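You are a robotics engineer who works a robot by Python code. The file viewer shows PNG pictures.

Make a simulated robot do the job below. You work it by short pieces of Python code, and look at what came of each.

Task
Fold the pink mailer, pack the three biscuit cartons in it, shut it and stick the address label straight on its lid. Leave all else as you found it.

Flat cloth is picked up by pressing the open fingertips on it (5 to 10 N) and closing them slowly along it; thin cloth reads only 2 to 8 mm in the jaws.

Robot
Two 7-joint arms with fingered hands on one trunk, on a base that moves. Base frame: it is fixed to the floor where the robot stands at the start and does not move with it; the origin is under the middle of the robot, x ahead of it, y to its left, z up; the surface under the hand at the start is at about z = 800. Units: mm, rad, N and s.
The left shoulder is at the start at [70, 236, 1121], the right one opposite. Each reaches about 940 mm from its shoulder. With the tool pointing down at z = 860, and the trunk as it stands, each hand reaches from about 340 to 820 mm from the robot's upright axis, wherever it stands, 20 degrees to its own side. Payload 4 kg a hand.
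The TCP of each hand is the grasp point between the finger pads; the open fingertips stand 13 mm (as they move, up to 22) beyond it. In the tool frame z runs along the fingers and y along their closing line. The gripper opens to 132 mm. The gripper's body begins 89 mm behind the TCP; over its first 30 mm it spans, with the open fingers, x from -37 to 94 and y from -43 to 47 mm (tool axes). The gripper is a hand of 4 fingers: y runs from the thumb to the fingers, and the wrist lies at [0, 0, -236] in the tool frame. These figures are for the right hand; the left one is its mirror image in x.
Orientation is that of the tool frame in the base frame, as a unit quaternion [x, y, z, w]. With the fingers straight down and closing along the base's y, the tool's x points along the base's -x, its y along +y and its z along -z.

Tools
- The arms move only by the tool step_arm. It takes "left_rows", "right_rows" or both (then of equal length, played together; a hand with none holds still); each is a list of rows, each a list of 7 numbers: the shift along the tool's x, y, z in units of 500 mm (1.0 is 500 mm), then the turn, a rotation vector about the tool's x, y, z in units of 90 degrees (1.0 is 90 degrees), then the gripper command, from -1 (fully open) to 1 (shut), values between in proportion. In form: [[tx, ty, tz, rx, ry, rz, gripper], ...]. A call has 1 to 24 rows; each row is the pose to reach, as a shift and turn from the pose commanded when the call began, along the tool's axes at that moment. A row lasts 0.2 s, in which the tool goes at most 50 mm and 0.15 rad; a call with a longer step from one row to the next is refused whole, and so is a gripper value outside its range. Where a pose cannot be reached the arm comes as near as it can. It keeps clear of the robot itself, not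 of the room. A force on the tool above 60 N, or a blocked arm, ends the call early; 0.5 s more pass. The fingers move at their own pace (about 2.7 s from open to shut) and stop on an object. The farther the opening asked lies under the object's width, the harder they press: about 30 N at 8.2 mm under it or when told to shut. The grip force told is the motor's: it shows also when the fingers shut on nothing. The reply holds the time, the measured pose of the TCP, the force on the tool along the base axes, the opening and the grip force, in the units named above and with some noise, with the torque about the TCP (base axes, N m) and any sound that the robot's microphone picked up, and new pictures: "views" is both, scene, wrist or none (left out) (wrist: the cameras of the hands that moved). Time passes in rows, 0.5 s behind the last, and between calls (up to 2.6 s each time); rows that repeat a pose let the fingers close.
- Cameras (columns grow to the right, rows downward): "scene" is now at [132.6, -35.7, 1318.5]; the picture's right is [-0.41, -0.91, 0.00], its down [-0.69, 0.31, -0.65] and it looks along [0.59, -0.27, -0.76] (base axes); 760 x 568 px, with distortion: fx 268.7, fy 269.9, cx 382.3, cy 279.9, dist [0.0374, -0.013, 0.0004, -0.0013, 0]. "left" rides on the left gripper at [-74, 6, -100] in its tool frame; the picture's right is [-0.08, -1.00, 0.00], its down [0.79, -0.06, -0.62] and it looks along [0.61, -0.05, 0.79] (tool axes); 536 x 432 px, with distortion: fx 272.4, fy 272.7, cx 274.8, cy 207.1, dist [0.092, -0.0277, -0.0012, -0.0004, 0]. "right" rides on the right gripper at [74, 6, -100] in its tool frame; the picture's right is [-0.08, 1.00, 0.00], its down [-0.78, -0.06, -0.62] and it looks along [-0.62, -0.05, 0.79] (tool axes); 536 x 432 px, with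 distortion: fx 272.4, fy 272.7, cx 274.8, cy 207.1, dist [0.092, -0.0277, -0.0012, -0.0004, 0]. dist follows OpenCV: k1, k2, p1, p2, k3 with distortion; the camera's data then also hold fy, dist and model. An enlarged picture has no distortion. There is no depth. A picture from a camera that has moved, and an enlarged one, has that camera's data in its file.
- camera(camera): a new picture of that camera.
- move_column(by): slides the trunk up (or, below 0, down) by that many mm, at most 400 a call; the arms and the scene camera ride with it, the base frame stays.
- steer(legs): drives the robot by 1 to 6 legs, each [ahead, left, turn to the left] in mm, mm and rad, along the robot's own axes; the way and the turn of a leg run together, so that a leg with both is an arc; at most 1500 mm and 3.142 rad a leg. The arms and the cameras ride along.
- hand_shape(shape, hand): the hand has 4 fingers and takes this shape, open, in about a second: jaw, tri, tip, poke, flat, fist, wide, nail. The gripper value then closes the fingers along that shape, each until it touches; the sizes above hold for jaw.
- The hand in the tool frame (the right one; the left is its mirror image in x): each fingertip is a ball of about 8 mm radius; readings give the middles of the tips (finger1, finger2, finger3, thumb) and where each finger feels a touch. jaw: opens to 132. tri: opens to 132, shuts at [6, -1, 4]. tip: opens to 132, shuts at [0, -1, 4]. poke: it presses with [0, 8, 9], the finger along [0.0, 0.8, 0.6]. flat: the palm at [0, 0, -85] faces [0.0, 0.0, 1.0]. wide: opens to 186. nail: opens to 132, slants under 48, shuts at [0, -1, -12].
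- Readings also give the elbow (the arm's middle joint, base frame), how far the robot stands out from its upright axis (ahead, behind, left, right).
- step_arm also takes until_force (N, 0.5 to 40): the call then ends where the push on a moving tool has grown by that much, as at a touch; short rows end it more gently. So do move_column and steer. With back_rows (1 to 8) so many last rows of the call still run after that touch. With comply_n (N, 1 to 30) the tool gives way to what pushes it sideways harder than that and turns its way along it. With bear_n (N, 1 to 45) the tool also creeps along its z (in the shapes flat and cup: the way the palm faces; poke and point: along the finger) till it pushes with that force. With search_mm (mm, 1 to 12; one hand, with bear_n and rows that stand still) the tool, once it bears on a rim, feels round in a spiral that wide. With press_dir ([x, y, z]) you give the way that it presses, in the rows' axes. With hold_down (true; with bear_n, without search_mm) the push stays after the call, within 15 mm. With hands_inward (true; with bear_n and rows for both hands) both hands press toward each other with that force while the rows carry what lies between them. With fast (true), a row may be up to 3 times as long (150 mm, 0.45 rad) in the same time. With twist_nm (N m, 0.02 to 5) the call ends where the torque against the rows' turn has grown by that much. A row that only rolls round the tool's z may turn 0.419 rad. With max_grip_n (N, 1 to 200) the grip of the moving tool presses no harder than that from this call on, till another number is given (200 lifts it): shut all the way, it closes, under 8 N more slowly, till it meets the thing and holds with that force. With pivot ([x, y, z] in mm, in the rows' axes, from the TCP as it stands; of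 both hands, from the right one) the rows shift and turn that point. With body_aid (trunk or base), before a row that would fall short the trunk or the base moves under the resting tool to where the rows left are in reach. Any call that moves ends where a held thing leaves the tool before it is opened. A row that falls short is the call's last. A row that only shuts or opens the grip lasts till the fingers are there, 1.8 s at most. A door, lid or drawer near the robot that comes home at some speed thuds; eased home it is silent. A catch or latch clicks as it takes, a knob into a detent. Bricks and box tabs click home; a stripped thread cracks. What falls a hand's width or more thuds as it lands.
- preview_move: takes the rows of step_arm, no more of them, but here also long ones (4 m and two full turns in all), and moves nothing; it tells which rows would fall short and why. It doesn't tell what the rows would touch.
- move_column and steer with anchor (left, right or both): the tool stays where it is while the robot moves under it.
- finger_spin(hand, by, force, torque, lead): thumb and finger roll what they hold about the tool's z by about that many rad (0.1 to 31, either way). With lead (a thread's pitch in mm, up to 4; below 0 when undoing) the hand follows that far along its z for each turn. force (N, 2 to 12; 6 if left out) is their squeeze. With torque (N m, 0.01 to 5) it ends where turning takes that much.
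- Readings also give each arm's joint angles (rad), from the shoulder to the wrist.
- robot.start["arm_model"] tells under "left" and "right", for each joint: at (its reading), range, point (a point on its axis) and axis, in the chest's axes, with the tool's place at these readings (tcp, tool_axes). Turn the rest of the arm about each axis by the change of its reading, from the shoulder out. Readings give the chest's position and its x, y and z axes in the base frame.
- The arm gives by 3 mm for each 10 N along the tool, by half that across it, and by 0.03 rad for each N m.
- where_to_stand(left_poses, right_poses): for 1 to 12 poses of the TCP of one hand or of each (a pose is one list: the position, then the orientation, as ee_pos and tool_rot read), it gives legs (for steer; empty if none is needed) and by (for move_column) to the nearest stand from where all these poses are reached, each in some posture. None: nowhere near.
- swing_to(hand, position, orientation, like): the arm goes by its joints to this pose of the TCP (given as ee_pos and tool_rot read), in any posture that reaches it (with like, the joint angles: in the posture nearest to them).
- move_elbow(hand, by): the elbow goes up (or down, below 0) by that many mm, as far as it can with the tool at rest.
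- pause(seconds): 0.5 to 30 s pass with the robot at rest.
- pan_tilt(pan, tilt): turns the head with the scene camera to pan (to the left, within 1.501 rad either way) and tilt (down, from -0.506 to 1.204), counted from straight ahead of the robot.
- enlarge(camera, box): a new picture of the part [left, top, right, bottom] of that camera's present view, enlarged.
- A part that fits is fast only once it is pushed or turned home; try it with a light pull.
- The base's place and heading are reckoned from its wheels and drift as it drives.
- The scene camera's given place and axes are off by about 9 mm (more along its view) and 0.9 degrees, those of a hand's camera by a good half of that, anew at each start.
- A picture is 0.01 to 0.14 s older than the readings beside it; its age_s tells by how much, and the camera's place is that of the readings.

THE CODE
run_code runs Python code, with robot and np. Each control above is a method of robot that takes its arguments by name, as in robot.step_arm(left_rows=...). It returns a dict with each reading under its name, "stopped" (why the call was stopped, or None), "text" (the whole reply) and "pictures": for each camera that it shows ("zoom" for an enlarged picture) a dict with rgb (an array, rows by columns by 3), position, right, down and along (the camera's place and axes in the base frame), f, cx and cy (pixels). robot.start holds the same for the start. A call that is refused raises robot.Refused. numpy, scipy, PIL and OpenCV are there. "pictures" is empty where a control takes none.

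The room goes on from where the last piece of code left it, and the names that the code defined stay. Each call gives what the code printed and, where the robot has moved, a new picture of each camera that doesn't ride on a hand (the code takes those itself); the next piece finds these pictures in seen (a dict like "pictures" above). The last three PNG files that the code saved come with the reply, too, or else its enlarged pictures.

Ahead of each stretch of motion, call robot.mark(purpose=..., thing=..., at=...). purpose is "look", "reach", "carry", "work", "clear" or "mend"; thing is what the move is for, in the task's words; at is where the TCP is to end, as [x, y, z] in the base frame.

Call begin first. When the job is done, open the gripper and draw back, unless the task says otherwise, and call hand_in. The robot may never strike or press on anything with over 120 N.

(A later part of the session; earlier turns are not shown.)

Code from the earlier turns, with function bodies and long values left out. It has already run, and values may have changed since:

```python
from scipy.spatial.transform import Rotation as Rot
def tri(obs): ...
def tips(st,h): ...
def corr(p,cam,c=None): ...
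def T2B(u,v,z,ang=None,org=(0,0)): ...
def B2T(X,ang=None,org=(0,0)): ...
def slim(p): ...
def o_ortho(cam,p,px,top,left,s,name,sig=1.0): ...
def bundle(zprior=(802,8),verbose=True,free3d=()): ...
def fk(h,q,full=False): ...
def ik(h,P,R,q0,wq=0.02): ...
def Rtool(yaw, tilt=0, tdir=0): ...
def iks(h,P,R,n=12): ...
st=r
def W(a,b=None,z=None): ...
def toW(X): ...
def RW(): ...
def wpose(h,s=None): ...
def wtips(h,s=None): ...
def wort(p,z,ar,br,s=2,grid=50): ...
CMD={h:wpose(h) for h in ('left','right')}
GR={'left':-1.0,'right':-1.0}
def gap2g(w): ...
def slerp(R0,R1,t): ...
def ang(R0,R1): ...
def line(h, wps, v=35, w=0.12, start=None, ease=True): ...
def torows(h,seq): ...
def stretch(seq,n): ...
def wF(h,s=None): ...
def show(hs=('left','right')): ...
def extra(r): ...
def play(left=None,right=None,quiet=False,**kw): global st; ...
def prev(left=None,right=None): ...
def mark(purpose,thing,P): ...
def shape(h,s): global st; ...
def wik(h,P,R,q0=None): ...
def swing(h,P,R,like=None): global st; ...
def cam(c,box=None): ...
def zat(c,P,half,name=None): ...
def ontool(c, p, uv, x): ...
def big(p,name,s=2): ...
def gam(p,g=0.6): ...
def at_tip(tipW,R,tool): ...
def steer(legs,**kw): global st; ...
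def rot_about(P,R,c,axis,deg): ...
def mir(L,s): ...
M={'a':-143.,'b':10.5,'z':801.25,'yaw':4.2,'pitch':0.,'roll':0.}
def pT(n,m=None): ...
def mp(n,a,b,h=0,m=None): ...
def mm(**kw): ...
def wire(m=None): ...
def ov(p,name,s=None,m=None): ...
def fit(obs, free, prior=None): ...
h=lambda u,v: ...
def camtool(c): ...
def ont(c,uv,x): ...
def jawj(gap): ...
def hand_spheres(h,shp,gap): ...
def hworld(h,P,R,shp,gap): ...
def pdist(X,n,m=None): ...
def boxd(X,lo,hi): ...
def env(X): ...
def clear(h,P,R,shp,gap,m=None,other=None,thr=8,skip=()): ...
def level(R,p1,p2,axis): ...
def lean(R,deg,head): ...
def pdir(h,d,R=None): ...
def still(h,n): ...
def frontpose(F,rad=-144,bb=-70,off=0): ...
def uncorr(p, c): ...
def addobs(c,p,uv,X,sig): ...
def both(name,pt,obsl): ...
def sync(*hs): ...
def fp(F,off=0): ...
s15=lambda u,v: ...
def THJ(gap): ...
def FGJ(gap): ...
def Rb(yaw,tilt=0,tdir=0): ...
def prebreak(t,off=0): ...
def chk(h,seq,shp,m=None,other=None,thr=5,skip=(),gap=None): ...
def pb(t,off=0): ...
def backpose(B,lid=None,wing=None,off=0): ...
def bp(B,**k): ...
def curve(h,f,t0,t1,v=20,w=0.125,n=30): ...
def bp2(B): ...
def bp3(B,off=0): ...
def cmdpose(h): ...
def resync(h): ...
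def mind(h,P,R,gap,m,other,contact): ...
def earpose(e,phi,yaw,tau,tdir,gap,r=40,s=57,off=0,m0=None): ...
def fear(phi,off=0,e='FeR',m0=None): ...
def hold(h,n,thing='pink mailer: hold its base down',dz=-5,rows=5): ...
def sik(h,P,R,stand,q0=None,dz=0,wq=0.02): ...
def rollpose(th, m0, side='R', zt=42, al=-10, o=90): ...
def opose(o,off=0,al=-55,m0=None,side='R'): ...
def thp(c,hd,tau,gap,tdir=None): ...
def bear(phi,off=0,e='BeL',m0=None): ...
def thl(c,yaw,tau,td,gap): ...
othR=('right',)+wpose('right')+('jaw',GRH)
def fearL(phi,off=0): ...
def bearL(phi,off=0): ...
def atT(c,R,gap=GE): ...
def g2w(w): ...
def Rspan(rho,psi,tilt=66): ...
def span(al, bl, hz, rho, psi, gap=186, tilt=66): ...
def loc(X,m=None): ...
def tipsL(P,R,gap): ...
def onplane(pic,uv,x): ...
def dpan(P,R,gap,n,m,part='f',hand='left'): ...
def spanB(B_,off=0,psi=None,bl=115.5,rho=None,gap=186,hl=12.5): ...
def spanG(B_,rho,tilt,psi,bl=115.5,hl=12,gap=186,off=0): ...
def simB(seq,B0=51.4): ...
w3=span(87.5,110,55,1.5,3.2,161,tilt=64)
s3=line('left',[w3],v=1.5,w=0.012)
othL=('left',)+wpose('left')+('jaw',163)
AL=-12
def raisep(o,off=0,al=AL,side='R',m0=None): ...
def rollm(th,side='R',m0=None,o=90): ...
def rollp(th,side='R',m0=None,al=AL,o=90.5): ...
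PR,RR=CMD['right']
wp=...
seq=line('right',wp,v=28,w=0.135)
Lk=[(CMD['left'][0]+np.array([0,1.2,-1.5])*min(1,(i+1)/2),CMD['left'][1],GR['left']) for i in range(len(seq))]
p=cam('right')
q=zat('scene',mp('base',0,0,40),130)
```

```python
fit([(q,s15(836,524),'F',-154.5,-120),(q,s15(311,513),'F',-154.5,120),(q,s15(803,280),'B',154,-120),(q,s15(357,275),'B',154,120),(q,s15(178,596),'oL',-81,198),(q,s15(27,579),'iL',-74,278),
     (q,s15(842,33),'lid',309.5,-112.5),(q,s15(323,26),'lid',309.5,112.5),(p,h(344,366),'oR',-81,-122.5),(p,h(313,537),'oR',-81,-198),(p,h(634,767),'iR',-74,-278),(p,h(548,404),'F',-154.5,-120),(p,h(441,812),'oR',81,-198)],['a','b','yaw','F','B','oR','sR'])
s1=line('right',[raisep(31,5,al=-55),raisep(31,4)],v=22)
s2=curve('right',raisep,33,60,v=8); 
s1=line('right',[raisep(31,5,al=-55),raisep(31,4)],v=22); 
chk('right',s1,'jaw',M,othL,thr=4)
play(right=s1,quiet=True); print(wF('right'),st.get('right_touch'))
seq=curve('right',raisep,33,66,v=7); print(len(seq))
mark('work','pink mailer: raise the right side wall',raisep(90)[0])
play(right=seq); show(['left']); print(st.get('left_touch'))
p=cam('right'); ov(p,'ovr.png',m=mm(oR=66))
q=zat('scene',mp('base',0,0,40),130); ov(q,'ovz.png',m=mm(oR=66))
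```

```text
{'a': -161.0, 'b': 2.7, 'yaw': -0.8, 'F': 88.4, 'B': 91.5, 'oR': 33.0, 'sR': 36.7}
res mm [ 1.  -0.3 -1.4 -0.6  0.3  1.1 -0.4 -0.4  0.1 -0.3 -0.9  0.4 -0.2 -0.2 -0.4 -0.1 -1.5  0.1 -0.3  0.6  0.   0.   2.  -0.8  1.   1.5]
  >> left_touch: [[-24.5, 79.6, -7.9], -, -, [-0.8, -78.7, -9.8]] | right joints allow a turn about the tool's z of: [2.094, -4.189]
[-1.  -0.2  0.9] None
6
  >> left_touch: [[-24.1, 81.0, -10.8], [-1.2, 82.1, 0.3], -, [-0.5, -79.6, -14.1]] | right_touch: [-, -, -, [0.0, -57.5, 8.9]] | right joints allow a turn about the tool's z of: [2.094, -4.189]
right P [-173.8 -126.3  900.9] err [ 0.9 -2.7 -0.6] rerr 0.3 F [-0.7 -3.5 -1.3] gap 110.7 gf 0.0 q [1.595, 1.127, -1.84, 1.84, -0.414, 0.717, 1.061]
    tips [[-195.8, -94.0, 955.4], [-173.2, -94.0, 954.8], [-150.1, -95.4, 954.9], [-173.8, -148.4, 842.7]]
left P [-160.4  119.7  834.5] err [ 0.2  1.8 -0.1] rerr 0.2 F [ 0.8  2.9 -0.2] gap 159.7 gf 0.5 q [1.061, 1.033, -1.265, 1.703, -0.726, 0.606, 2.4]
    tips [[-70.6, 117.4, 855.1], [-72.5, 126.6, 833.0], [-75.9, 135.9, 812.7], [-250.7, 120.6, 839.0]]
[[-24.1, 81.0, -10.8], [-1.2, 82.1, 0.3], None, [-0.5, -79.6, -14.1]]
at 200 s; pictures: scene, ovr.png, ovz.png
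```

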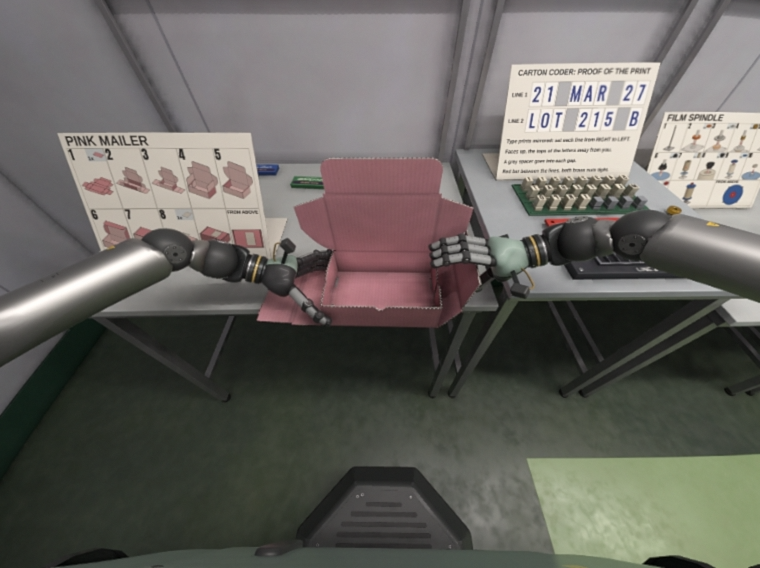

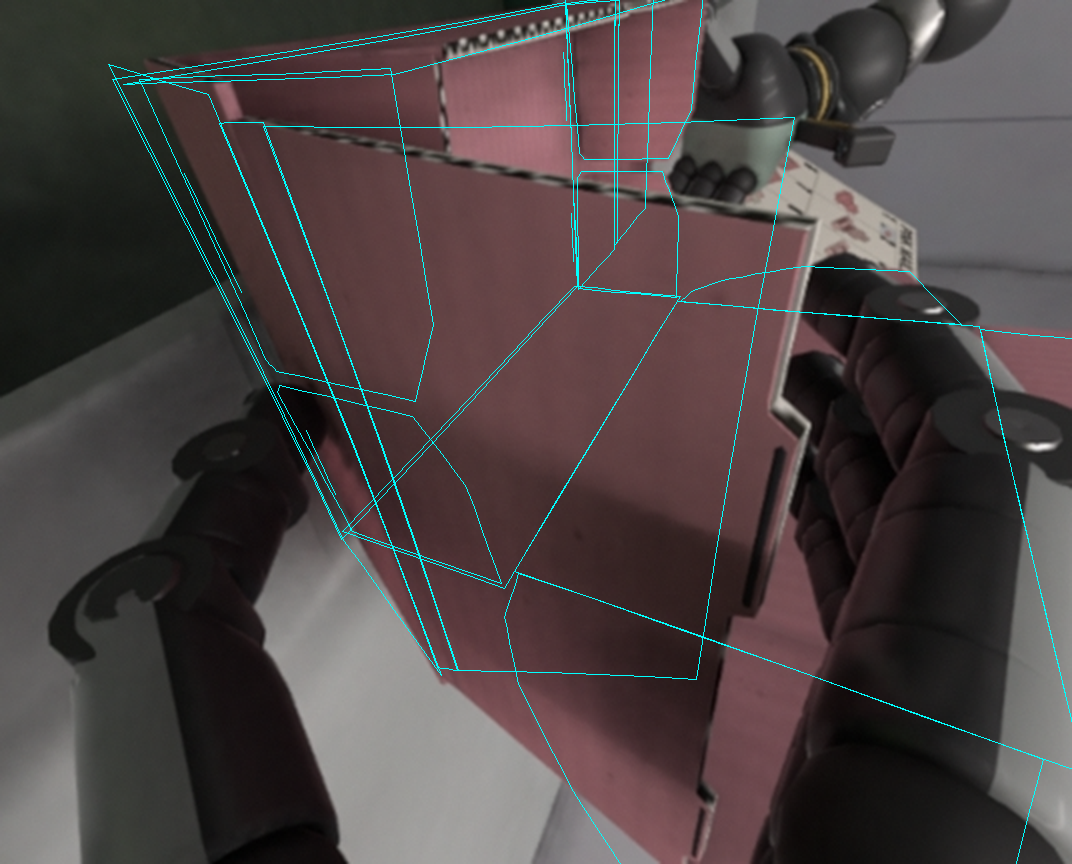

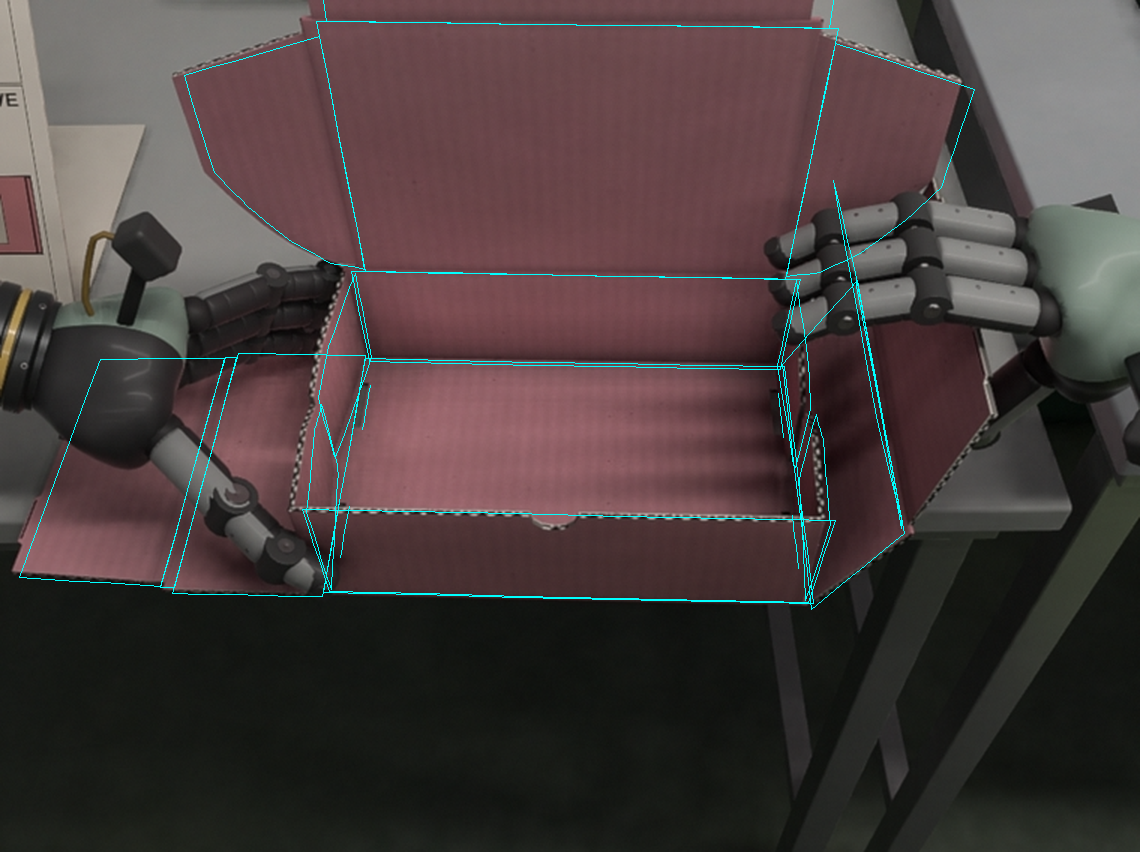

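```python
M.update(oR=62,sR=20)
fit([(q,s15(822,518),'F',-154.5,-120),(q,s15(293,510),'F',-154.5,120),(q,s15(345,270),'B',154,120),(q,s15(164,592),'oL',-81,198),(q,s15(14,571),'iL',-74,278),
     (q,s15(821,19),'lid',309.5,-112.5),(q,s15(301,17),'lid',309.5,112.5),(p,h(147,62),'oR',-81,-122.5),(p,h(228,120),'oR',-81,-198),(p,h(816,222),'iR',-74,-278),(p,h(438,62),'F',-154.5,-120),(q,s15(993,415),'iR',-74,-278),(q,s15(912,533),'oR',-81,-198)],['a','b','z','yaw','roll','F','B','oR','sR'])
ov(p,'ovr.png'); ov(q,'ovz.png')
z=zat('scene',mp('wR',190,-160),45,'z.png')
```

```text
{'a': -160.1, 'b': 6.3, 'z': 804.2, 'yaw': -1.4, 'roll': -1.2, 'F': 87.4, 'B': 91.6, 'oR': 60.2, 'sR': 9.5}
res mm [ 0.8 -0.5 -1.6 -1.3 -0.9 -1.   0.9 -1.2  0.5  1.7  0.6 -0.4 -0.6  0.4 -0.7 -0.4 -1.8 -4.3 -0.7  1.7 -0.2 -0.8 -0.5 -1.6 -1.8 -0.7]
at 200 s; pictures: ovr.png, ovz.png, z.png
```

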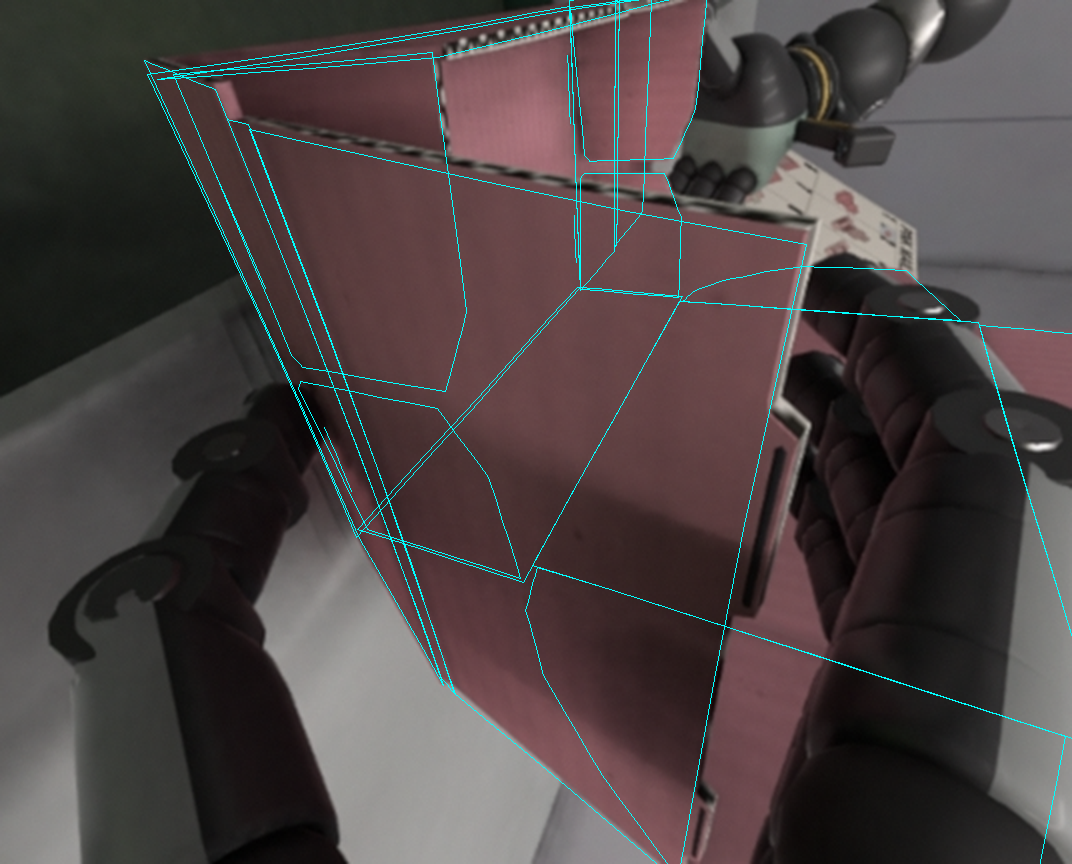

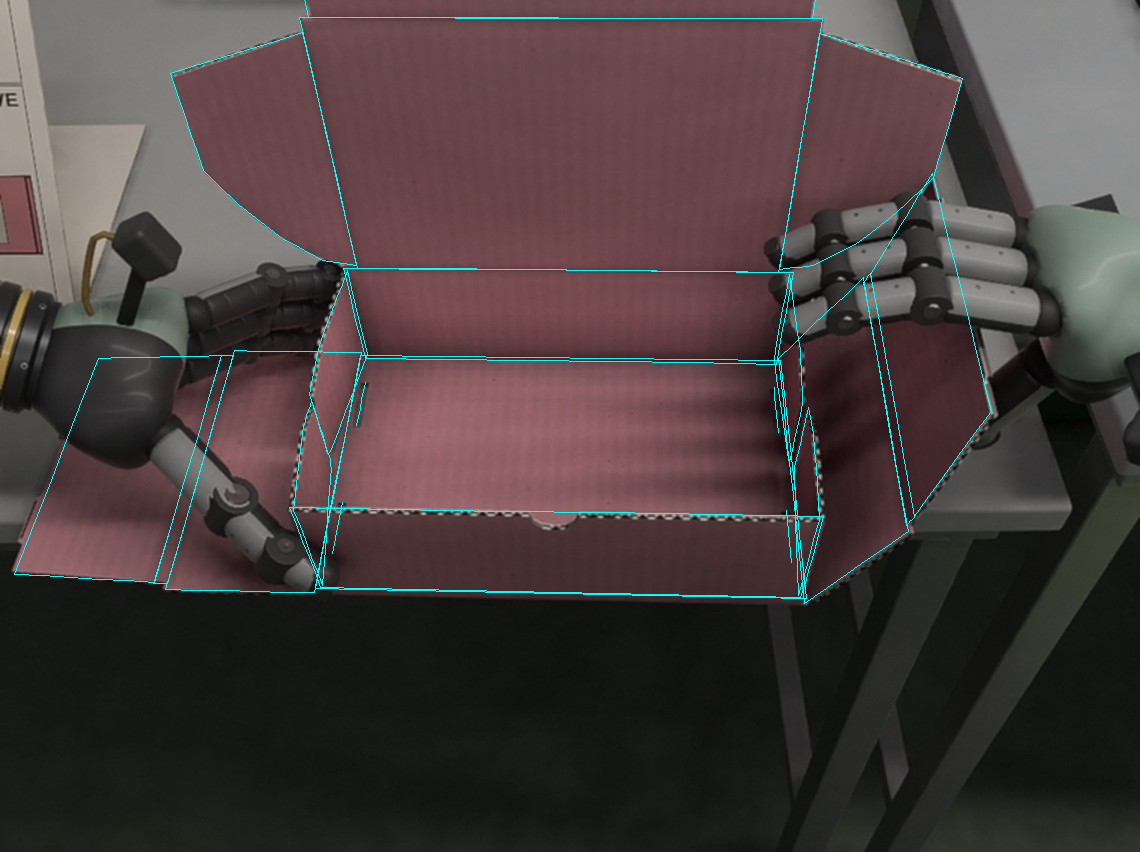

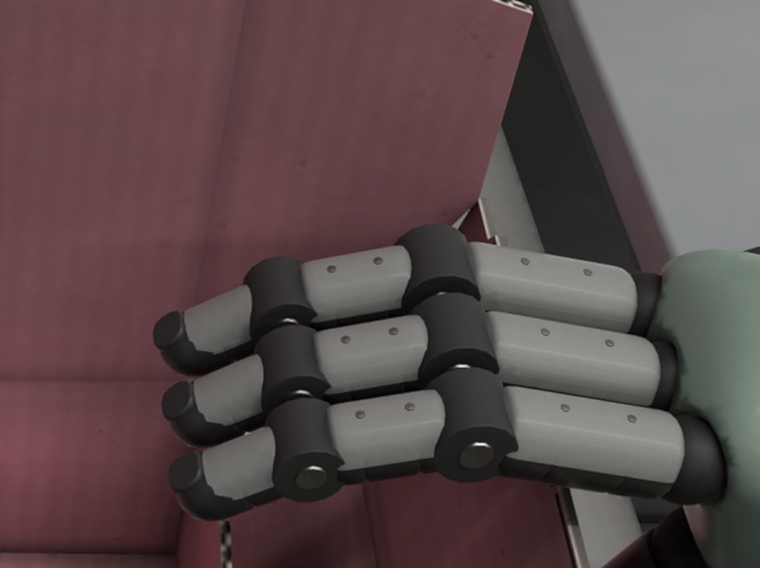

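```python
T0=CMD['right'][0]+CMD['right'][1]@THJ((1-GR['right'])*66); R0_=CMD['right'][1]; print(T0,loc(T0))
def leanp(T,R,roll,gap):
    Q=Rot.from_rotvec(pT('base')[0][:,1]*np.radians(roll)).as_matrix(); R2=Q@R
    return at_tip(T,R2,THJ(gap)),R2,gap2g(gap)
for roll in (0,10,18,22,24,26,28):
    P_,R_,g_=leanp(T0,R0_,roll,132 if roll>10 else 111+2*roll)
    print(roll,clear('right',P_,R_,'jaw',(1-g_)*66,M,othL,thr=10),clear('right',P_,R_,'jaw',(1-g_)*66,mm(sR=36),othL,thr=10).keys())
X,r,N=hworld('right',P_,R_,'jaw',132); d=pdist(X,'wR')-r; print(loc(X[d.argmin()]),N[d.argmin()])
print(wik('right',P_,R_)[0].round(2))
```

```text
[-175.  -147.3  840.1] [[ -11.3 -154.7   32.7]]
0 {'oR:th0': 9.2, 'oR:thtip': 2.5, 'iR:f2': 6.5} dict_keys(['oR:th0', 'oR:thtip', 'iR:f1'])
10 {'oR:th0': 8.4, 'oR:thtip': 2.5, 'iR:f2': 9.9} dict_keys(['oR:th0', 'oR:thtip'])
18 {'lid:f0': 8.0, 'wR:f0': 7.4, 'wR:f1': 6.2, 'wR:f2': 6.6, 'oR:th0': 8.4, 'oR:thtip': 2.5, 'iR:f2': 3.1} dict_keys(['lid:f0', 'wR:f0', 'wR:f1', 'wR:f2', 'oR:th0', 'oR:thtip', 'iR:f1'])
22 {'lid:f0': -0.4, 'lid:f1': 4.7, 'lid:ftip': 2.9, 'wR:f0': -1.2, 'wR:f1': -2.4, 'wR:f2': -1.9, 'wR:ftip': 8.5, 'oR:th0': 8.5, 'oR:thtip': 2.5, 'iR:f2': -1.5} dict_keys(['lid:f0', 'lid:f1', 'lid:ftip', 'wR:f0', 'wR:f1', 'wR:f2', 'wR:ftip', 'oR:th0', 'oR:thtip', 'iR:f1'])
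24 {'lid:f0': -4.1, 'lid:f1': 2.4, 'lid:ftip': -1.2, 'wR:f0': -5.4, 'wR:f1': -6.6, 'wR:f2': -6.0, 'wR:ftip': 6.0, 'oR:th0': 8.5, 'oR:thtip': 2.5, 'iR:f2': -3.9} dict_keys(['lid:f0', 'lid:f1', 'lid:ftip', 'wR:f0', 'wR:f1', 'wR:f2', 'wR:ftip', 'oR:th0', 'oR:thtip', 'iR:f1'])
26 {'lid:f0': -6.9, 'lid:f1': 1.2, 'lid:ftip': -5.1, 'wR:f0': -9.5, 'wR:f1': -10.7, 'wR:f2': -10.1, 'wR:ftip': 4.4, 'oR:th0': 8.5, 'oR:thtip': 2.5, 'iR:f2': -6.2} dict_keys(['lid:f0', 'lid:f1', 'lid:ftip', 'wR:f0', 'wR:f1', 'wR:f2', 'wR:ftip', 'oR:th0', 'oR:thtip', 'iR:f1'])
28 {'lid:f0': -8.7, 'lid:f1': 1.3, 'lid:ftip': -9.0, 'wR:f0': -9.0, 'wR:f1': -8.7, 'wR:f2': -9.3, 'wR:ftip': 3.7, 'oR:th0': 8.6, 'oR:thtip': 2.5, 'iR:f2': -7.7} dict_keys(['lid:f0', 'lid:f1', 'lid:ftip', 'wR:f0', 'wR:f1', 'wR:f2', 'wR:ftip', 'oR:th0', 'oR:thtip', 'iR:f1', 'iR:f2'])
[[  74.1 -175.7  144. ]] f2
[ 1.4  0.9 -1.6  1.5 -0.8  1.   1.2]
at 200 s; pictures: none, as the robot has not moved
```

```python
for tau in (60,55,50):
  for roll in (0,12,20,22,24,26):
    P_,R_,g_=leanp(T0,Rb(90,tau,90),roll,132)
    f=lambda m:{k:v for k,v in clear('right',P_,R_,'jaw',132,m,othL,thr=8).items() if not k.startswith('oR')}
    c=f(M); c2=f(mm(sR=36)); 
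    g=lambda c,n:min([v for k,v in c.items() if k.startswith(n)]+[9])
    print(tau,roll,'wing',g(c,'wR'),'lid',g(c,'lid'),'inner now',g(c,'iR'),'inner sprung',g(c2,'iR'))
```

```text
60 0 wing 9 lid 9 inner now 9 inner sprung 9
60 12 wing 9 lid 9 inner now 9 inner sprung 9
60 20 wing 2.5 lid 4.1 inner now 1.1 inner sprung 4.3
60 22 wing -1.7 lid -0.1 inner now -1.3 inner sprung 2.0
60 24 wing -5.9 lid -4.2 inner now -3.7 inner sprung -0.4
60 26 wing -9.9 lid -8.1 inner now -6.1 inner sprung -2.8
55 0 wing 9 lid 9 inner now 7.0 inner sprung 9
55 12 wing 9 lid 9 inner now 4.5 inner sprung 9
55 20 wing -1.8 lid 5.0 inner now 1.1 inner sprung 2.2
55 22 wing -5.1 lid 1.0 inner now -1.0 inner sprung -0.1
55 24 wing -7.6 lid -3.0 inner now -3.1 inner sprung -2.4
55 26 wing -10.0 lid -6.8 inner now -5.5 inner sprung -4.7
50 0 wing 9 lid 9 inner now 1.0 inner sprung 9
50 12 wing 9 lid 9 inner now -3.7 inner sprung 9
50 20 wing -7.3 lid 5.2 inner now -7.2 inner sprung 1.2
50 22 wing -11.8 lid 1.1 inner now -7.7 inner sprung -1.2
50 24 wing -16.2 lid -2.9 inner now -7.8 inner sprung -3.6
50 26 wing -20.6 lid -6.8 inner now -7.6 inner sprung -5.8
at 200 s; pictures: none, as the robot has not moved
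```

```python
res=[]
ms=[M,mm(sR=23),mm(sR=36)]
for hd in (90,80,70,60,50):
  for tau in (66,60,54,48):
    for roll in np.arange(4,28,1.):
        P_,R_,g_=leanp(T0,Rb(hd,tau,hd),roll,132); X,r,N=hworld('right',P_,R_,'jaw',132)
        dw=np.minimum(pdist(X,'wR'),pdist(X,'lid'))-r
        if dw.min()<-6:
            di=min((pdist(X,'iR',m)-r).min() for m in ms)
            res.append((round(di,1),round(np.degrees(ang(R_,R0_))),hd,tau,roll,N[dw.argmin()],loc(X[dw.argmin()]).round(0).tolist())); break
res.sort(reverse=True)
for r_ in res[:14]: print(r_)
```

```text
(np.float64(8.1), 34, 60, 66, np.float64(14.0), np.str_('ftip'), [[71.0, -115.0, 154.0]])
(np.float64(4.6), 27, 70, 66, np.float64(18.0), np.str_('ftip'), [[72.0, -107.0, 150.0]])
(np.float64(3.5), 28, 70, 60, np.float64(17.0), np.str_('ftip'), [[72.0, -94.0, 144.0]])
(np.float64(3.3), 34, 60, 60, np.float64(12.0), np.str_('ftip'), [[72.0, -103.0, 148.0]])
(np.float64(2.0), 30, 70, 54, np.float64(16.0), np.str_('ftip'), [[72.0, -81.0, 136.0]])
(np.float64(1.6), 42, 50, 66, np.float64(11.0), np.str_('ftip'), [[71.0, -125.0, 156.0]])
(np.float64(0.4), 25, 80, 60, np.float64(21.0), np.str_('f0'), [[68.0, -108.0, 151.0]])
(np.float64(-0.8), 25, 80, 66, np.float64(22.0), np.str_('f0'), [[70.0, -123.0, 155.0]])
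(np.float64(-2.1), 35, 60, 54, np.float64(9.0), np.str_('ftip'), [[71.0, -92.0, 143.0]])
(np.float64(-2.3), 28, 80, 54, np.float64(22.0), np.str_('f0'), [[70.0, -94.0, 143.0]])
(np.float64(-2.9), 25, 90, 54, np.float64(22.0), np.str_('palm'), [[60.0, -188.0, 162.0]])
(np.float64(-3.3), 42, 50, 60, np.float64(7.0), np.str_('ftip'), [[70.0, -114.0, 154.0]])
(np.float64(-4.5), 32, 70, 48, np.float64(15.0), np.str_('ftip'), [[72.0, -70.0, 127.0]])
(np.float64(-4.7), 24, 90, 66, np.float64(24.0), np.str_('f1'), [[68.0, -152.0, 154.0]])
at 200 s; pictures: none, as the robot has not moved
```

```python
def turnp(t,T,tau=66): 
    hd=90-27*t; return leanp(T,Rb(hd,tau,hd),15.5*t,111+21*min(1,2*t))
seq=curve('right',lambda t:turnp(t,T0),0,1,v=14,w=0.09); print(len(seq))
chk('right',seq,'jaw',M,othL,thr=4)
mark('mend','pink mailer: ease the lid back from the right flap',seq[-1][0])
play(right=seq+[seq[-1]]); show(['left']); print(st.get('left_touch'))
p=cam('right'); ov(p,'ovr.png')
q=zat('scene',mp('base',0,0,40),130); ov(q,'ovz.png')
```

```text
8
  right 0 [-172.2 -123.7  903.1] {'oR:thtip': 2.5}
  right 1 [-168.6 -122.9  905.2] {'oR:thtip': 2.5}
  right 2 [-164.2 -122.1  907.4] {'oR:thtip': 2.5}
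  right 3 [-158.9 -121.3  909.5] {'oR:thtip': 2.5}
  right 4 [-154.1 -121.8  908.7] {'oR:thtip': 2.5}
  right 5 [-150.  -122.5  907.6] {'oR:thtip': 2.5}
  right 6 [-146.4 -123.2  906.4] {'lid:ftip': -2.4, 'wR:f0': 1.0, 'wR:ftip': -2.1, 'oR:thtip': 2.5}
  right 7 [-143.4 -123.9  905.3] {'lid:f0': 2.4, 'lid:ftip': -7.9, 'wR:f0': -4.3, 'wR:f1': 0.9, 'wR:ftip': -8.0, 'oR:thtip': 2.5}
  >> left_touch: [[-23.6, 80.0, -11.7], [-1.0, 81.1, -1.1], -, [-1.5, -79.7, -8.5]] | right_touch: [-, -, [-29.2, 80.5, 11.2], [4.1, -68.4, 10.0]] | right joints allow a turn about the tool's z of: [1.396, -4.712]
right P [-143.9 -124.7  907.2] err [-0.5 -0.8  1.9] rerr 0.3 F [-0.3 -0.7 -0.6] gap 131.7 gf 0.0 q [1.588, 1.192, -1.773, 2.016, -0.408, 0.291, 1.581]
    tips [[-131.0, -84.0, 971.1], [-110.6, -94.6, 966.5], [-91.0, -105.9, 961.0], [-173.7, -146.4, 844.3]]
left P [-159.2  118.1  834.8] err [1.4 0.2 0.2] rerr 0.3 F [1.  1.2 0. ] gap 160.1 gf 0.9 q [1.061, 1.031, -1.265, 1.705, -0.726, 0.602, 2.402]
    tips [[-68.5, 116.9, 855.3], [-71.4, 125.1, 833.1], [-74.7, 134.3, 812.8], [-249.5, 119.0, 839.4]]
[[-23.6, 80.0, -11.7], [-1.0, 81.1, -1.1], None, [-1.5, -79.7, -8.5]]
at 203 s; pictures: scene, ovr.png, ovz.png
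```

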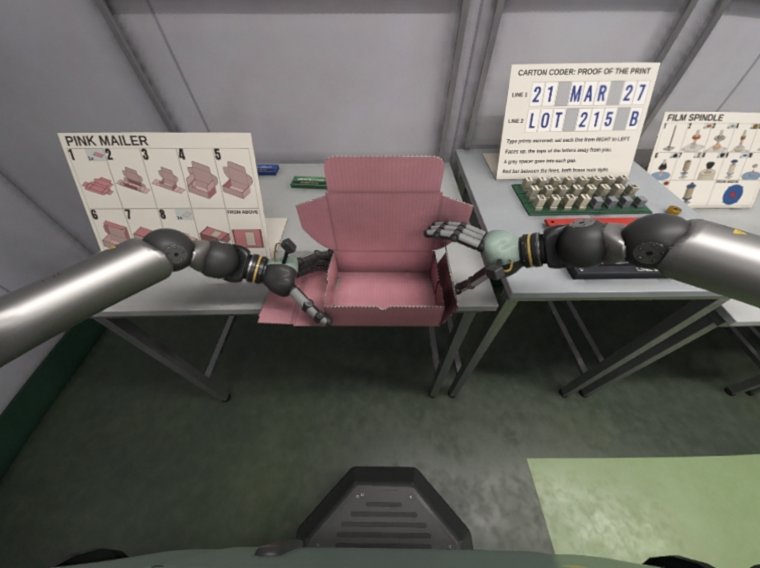

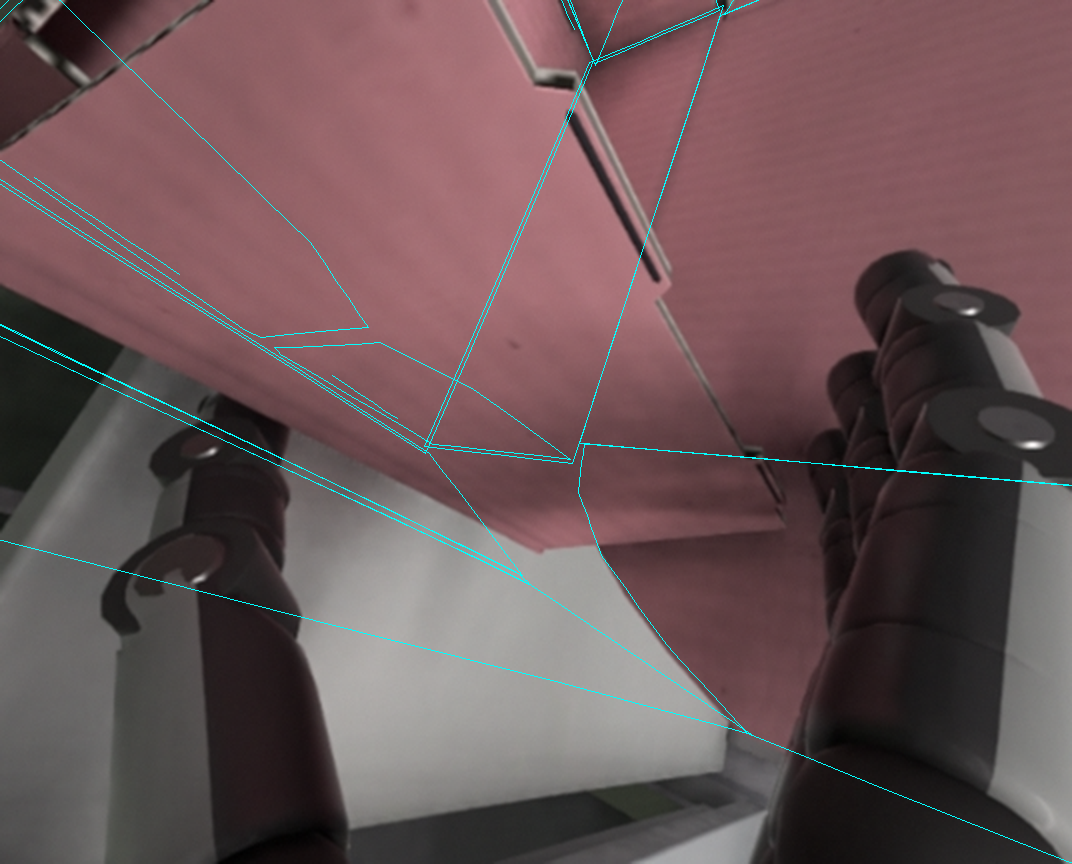

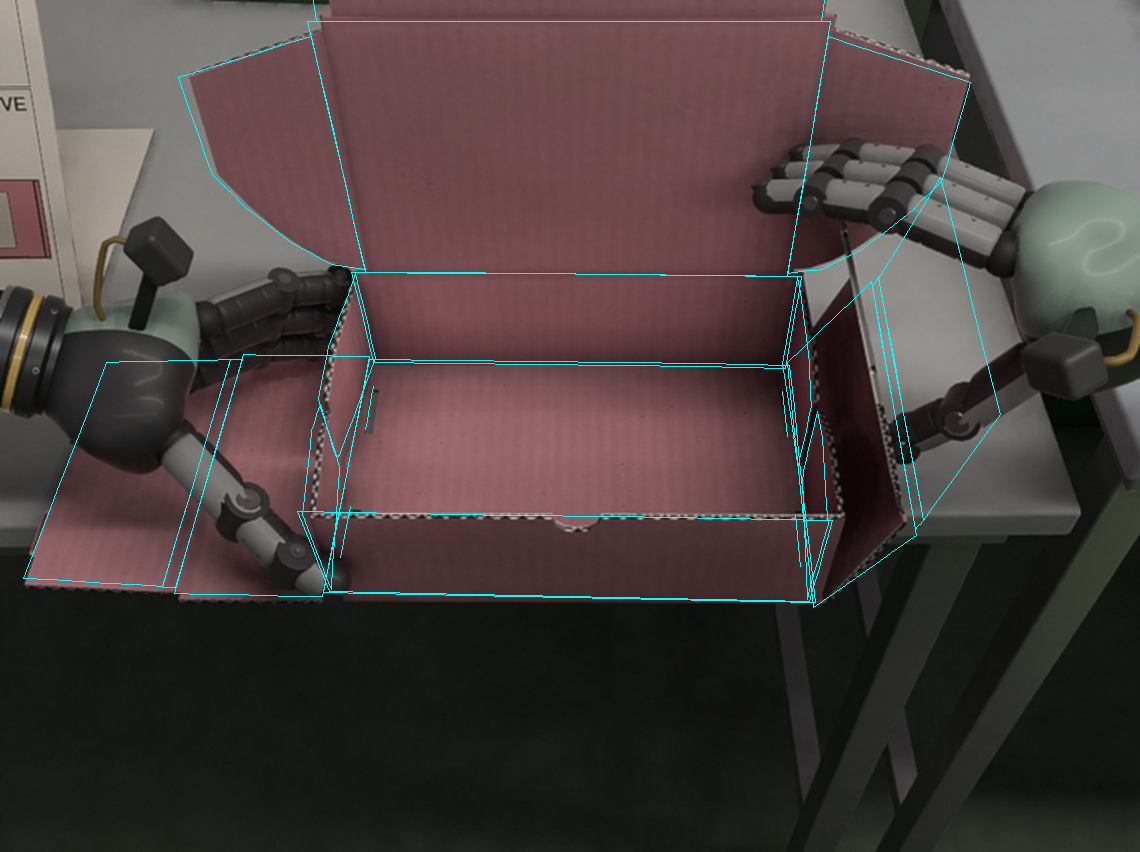

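```python
M.update(oR=68,sR=30,z=801.25,roll=0)
fit([(q,s15(843,515),'F',-154.5,-120),(q,s15(314,516),'F',-154.5,120),(q,s15(356,276),'B',154,120),(q,s15(806,273),'B',154,-120),(q,s15(180,599),'oL',-81,198),(q,s15(29,586),'iL',-74,278),
     (q,s15(835,16),'lid',309.5,-112.5),(q,s15(320,18),'lid',309.5,112.5),(p,h(543,551),'oR',81,-198),(p,h(785,527),'iR',74,-278),(q,s15(905,520),'oR',-81,-198),(q,s15(881,406),'iR',-74,-278)],['a','b','z','yaw','roll','F','B','lid','oR','sR'])
print(loc(T0), np.round(M['oR']))
ov(p,'ovr.png'); ov(q,'ovz.png')
```

```text
{'a': -157.5, 'b': 3.2, 'z': 801.6, 'yaw': 0.3, 'roll': -0.4, 'F': 87.2, 'B': 91.7, 'lid': -1.6, 'oR': 69.5, 'sR': 30.8}
res mm [ 0.4  0.3 -0.8 -0.5 -0.3 -0.6 -1.4  0.8  1.7  0.1  0.1  0.3  0.6 -0.1 -0.2 -0.1 -0.2  0.8  0.1 -0.7 -0.5  0.9  0.4 -1.3]
[[ -18.4 -150.7   37.5]] 69.0
at 203 s; pictures: ovr.png, ovz.png
```

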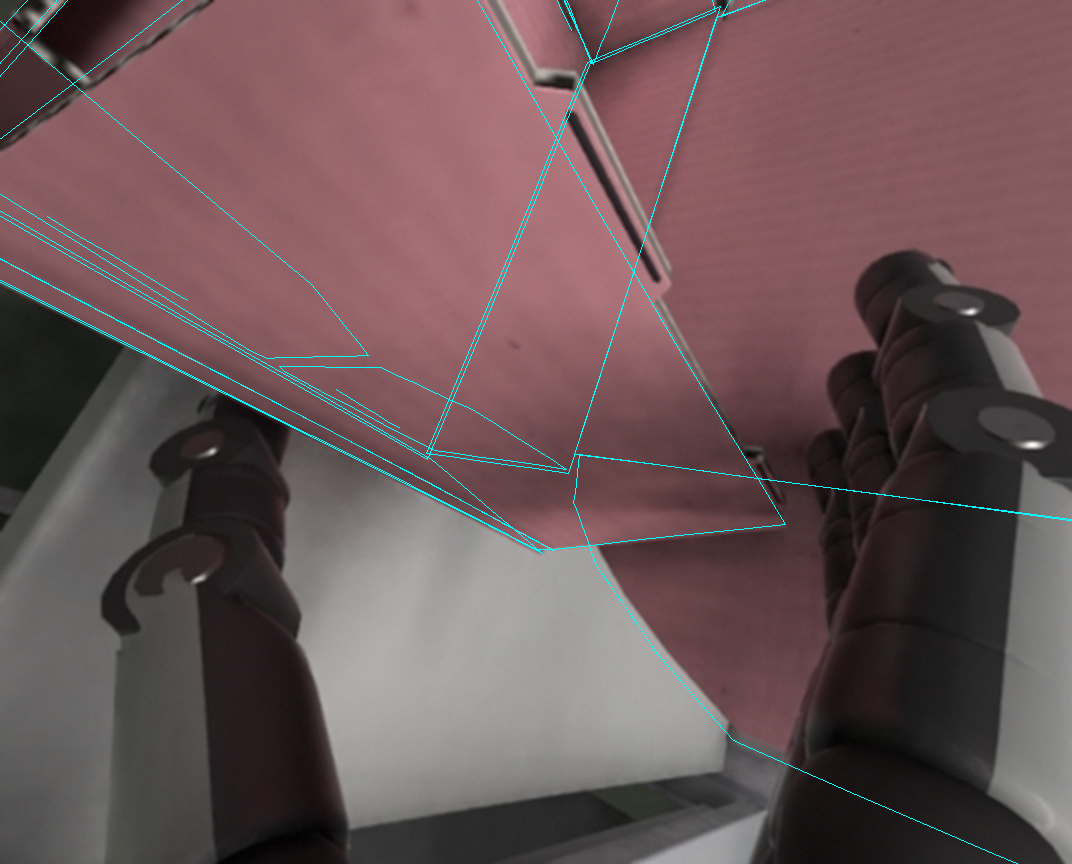

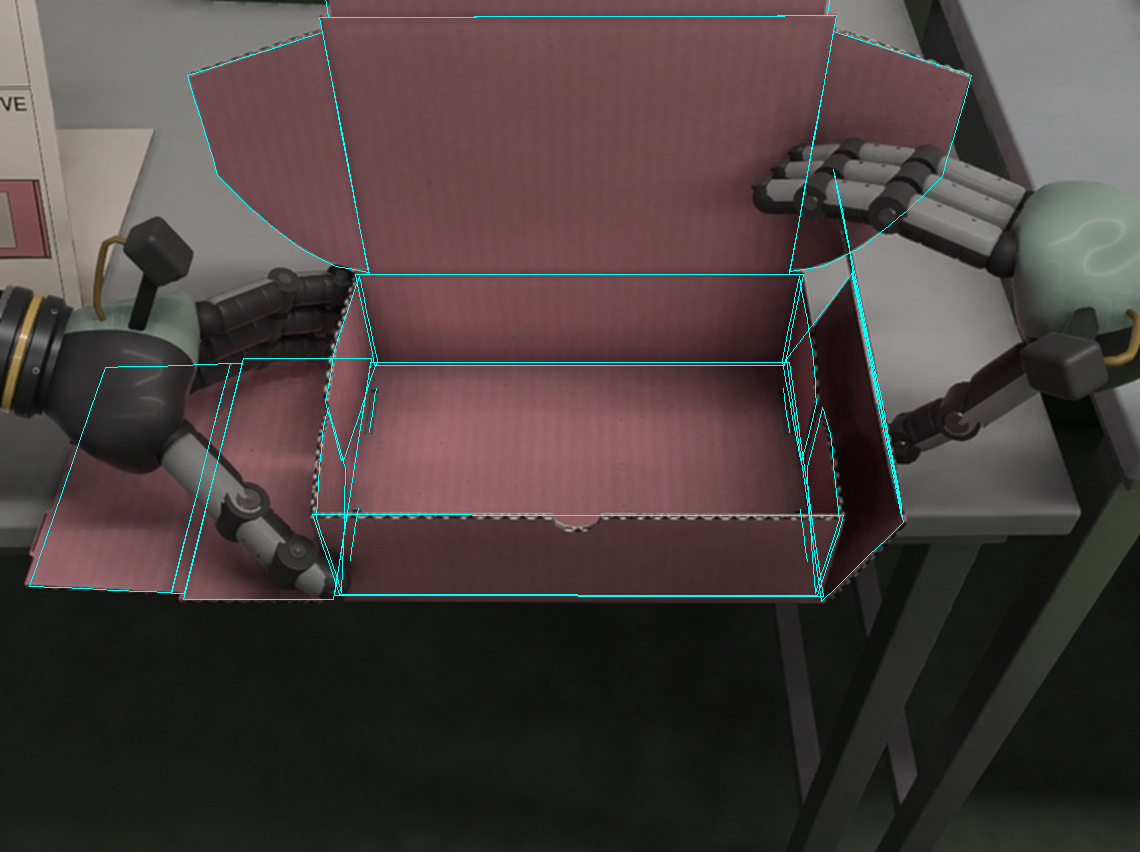

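```python
def Tw(o,r,al=-18,db=0): return mp('oR',al,-(122.5+r),-9.5,mm(oR=o))+[0,db,0]
print(T0,Tw(69.5,45))
T1=Tw(90,42.5,db=2.5); print(T1)
def f(t):
    T=Tw(69.5+20.5*t,45-2.5*t,db=2.5*t)+(T0-Tw(69.5,45))*(1-t)
    return leanp(T,Rb(63,66,63),15.5-1*t,132)
seq=curve('right',f,0,1,v=4); print(len(seq))
print(clear('right',seq[-1][0],seq[-1][1],'jaw',132,mm(oR=90,b=M['b']+2.5),othL,thr=8))
mark('work','pink mailer: raise the right side wall',seq[-1][0])
play(right=seq+[seq[-1]]*2); show(['left']); print(st.get('left_touch'))
p=cam('right'); ov(p,'ovr.png',m=mm(oR=90))
q=zat('scene',mp('base',0,0,40),130); ov(q,'ovz.png',m=mm(oR=90))
```

```text
[-175.  -147.3  840.1] [-174.6 -143.8  841.4]
[-174.7 -126.1  845. ]
7
{'lid:f0': 7.6, 'lid:ftip': 3.5, 'FeR:thtip': -0.0, 'oR:thtip': 0.3}
  >> left_mean force: [1.93, 2.72, -0.84] | left_touch: [[-24.1, 80.0, -11.7], [-0.3, 80.8, -1.2], -, [-0.8, -80.3, -9.8]] | right_mean force: [-1.42, -3.09, 0.24] | right_touch: [-, -, -, [4.6, -72.8, 8.4]] | right joints allow a turn about the tool's z of: [1.396, -4.712]
right P [-143.6 -102.2  910.4] err [ 1.4 -0.6 -0.3] rerr 0.4 F [-0.7 -2.6 -0.8] gap 130.6 gf 0.0 q [1.583, 1.15, -1.758, 2.023, -0.412, 0.265, 1.587]
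    tips [[-132.5, -61.0, 974.3], [-111.8, -71.0, 969.9], [-91.8, -81.8, 964.7], [-173.6, -127.4, 844.9]]
left P [-160.7  118.2  834.3] err [-0.2  0.3 -0.3] rerr 0.3 F [ 0.2  2.4 -0.3] gap 160.1 gf 0.6 q [1.063, 1.03, -1.267, 1.702, -0.73, 0.606, 2.396]
    tips [[-70.5, 115.7, 854.3], [-73.5, 125.0, 833.5], [-76.1, 133.9, 812.5], [-251.0, 119.6, 838.7]]
[[-24.1, 80.0, -11.7], [-0.3, 80.8, -1.2], None, [-0.8, -80.3, -9.8]]
at 205 s; pictures: scene, ovr.png, ovz.png
```

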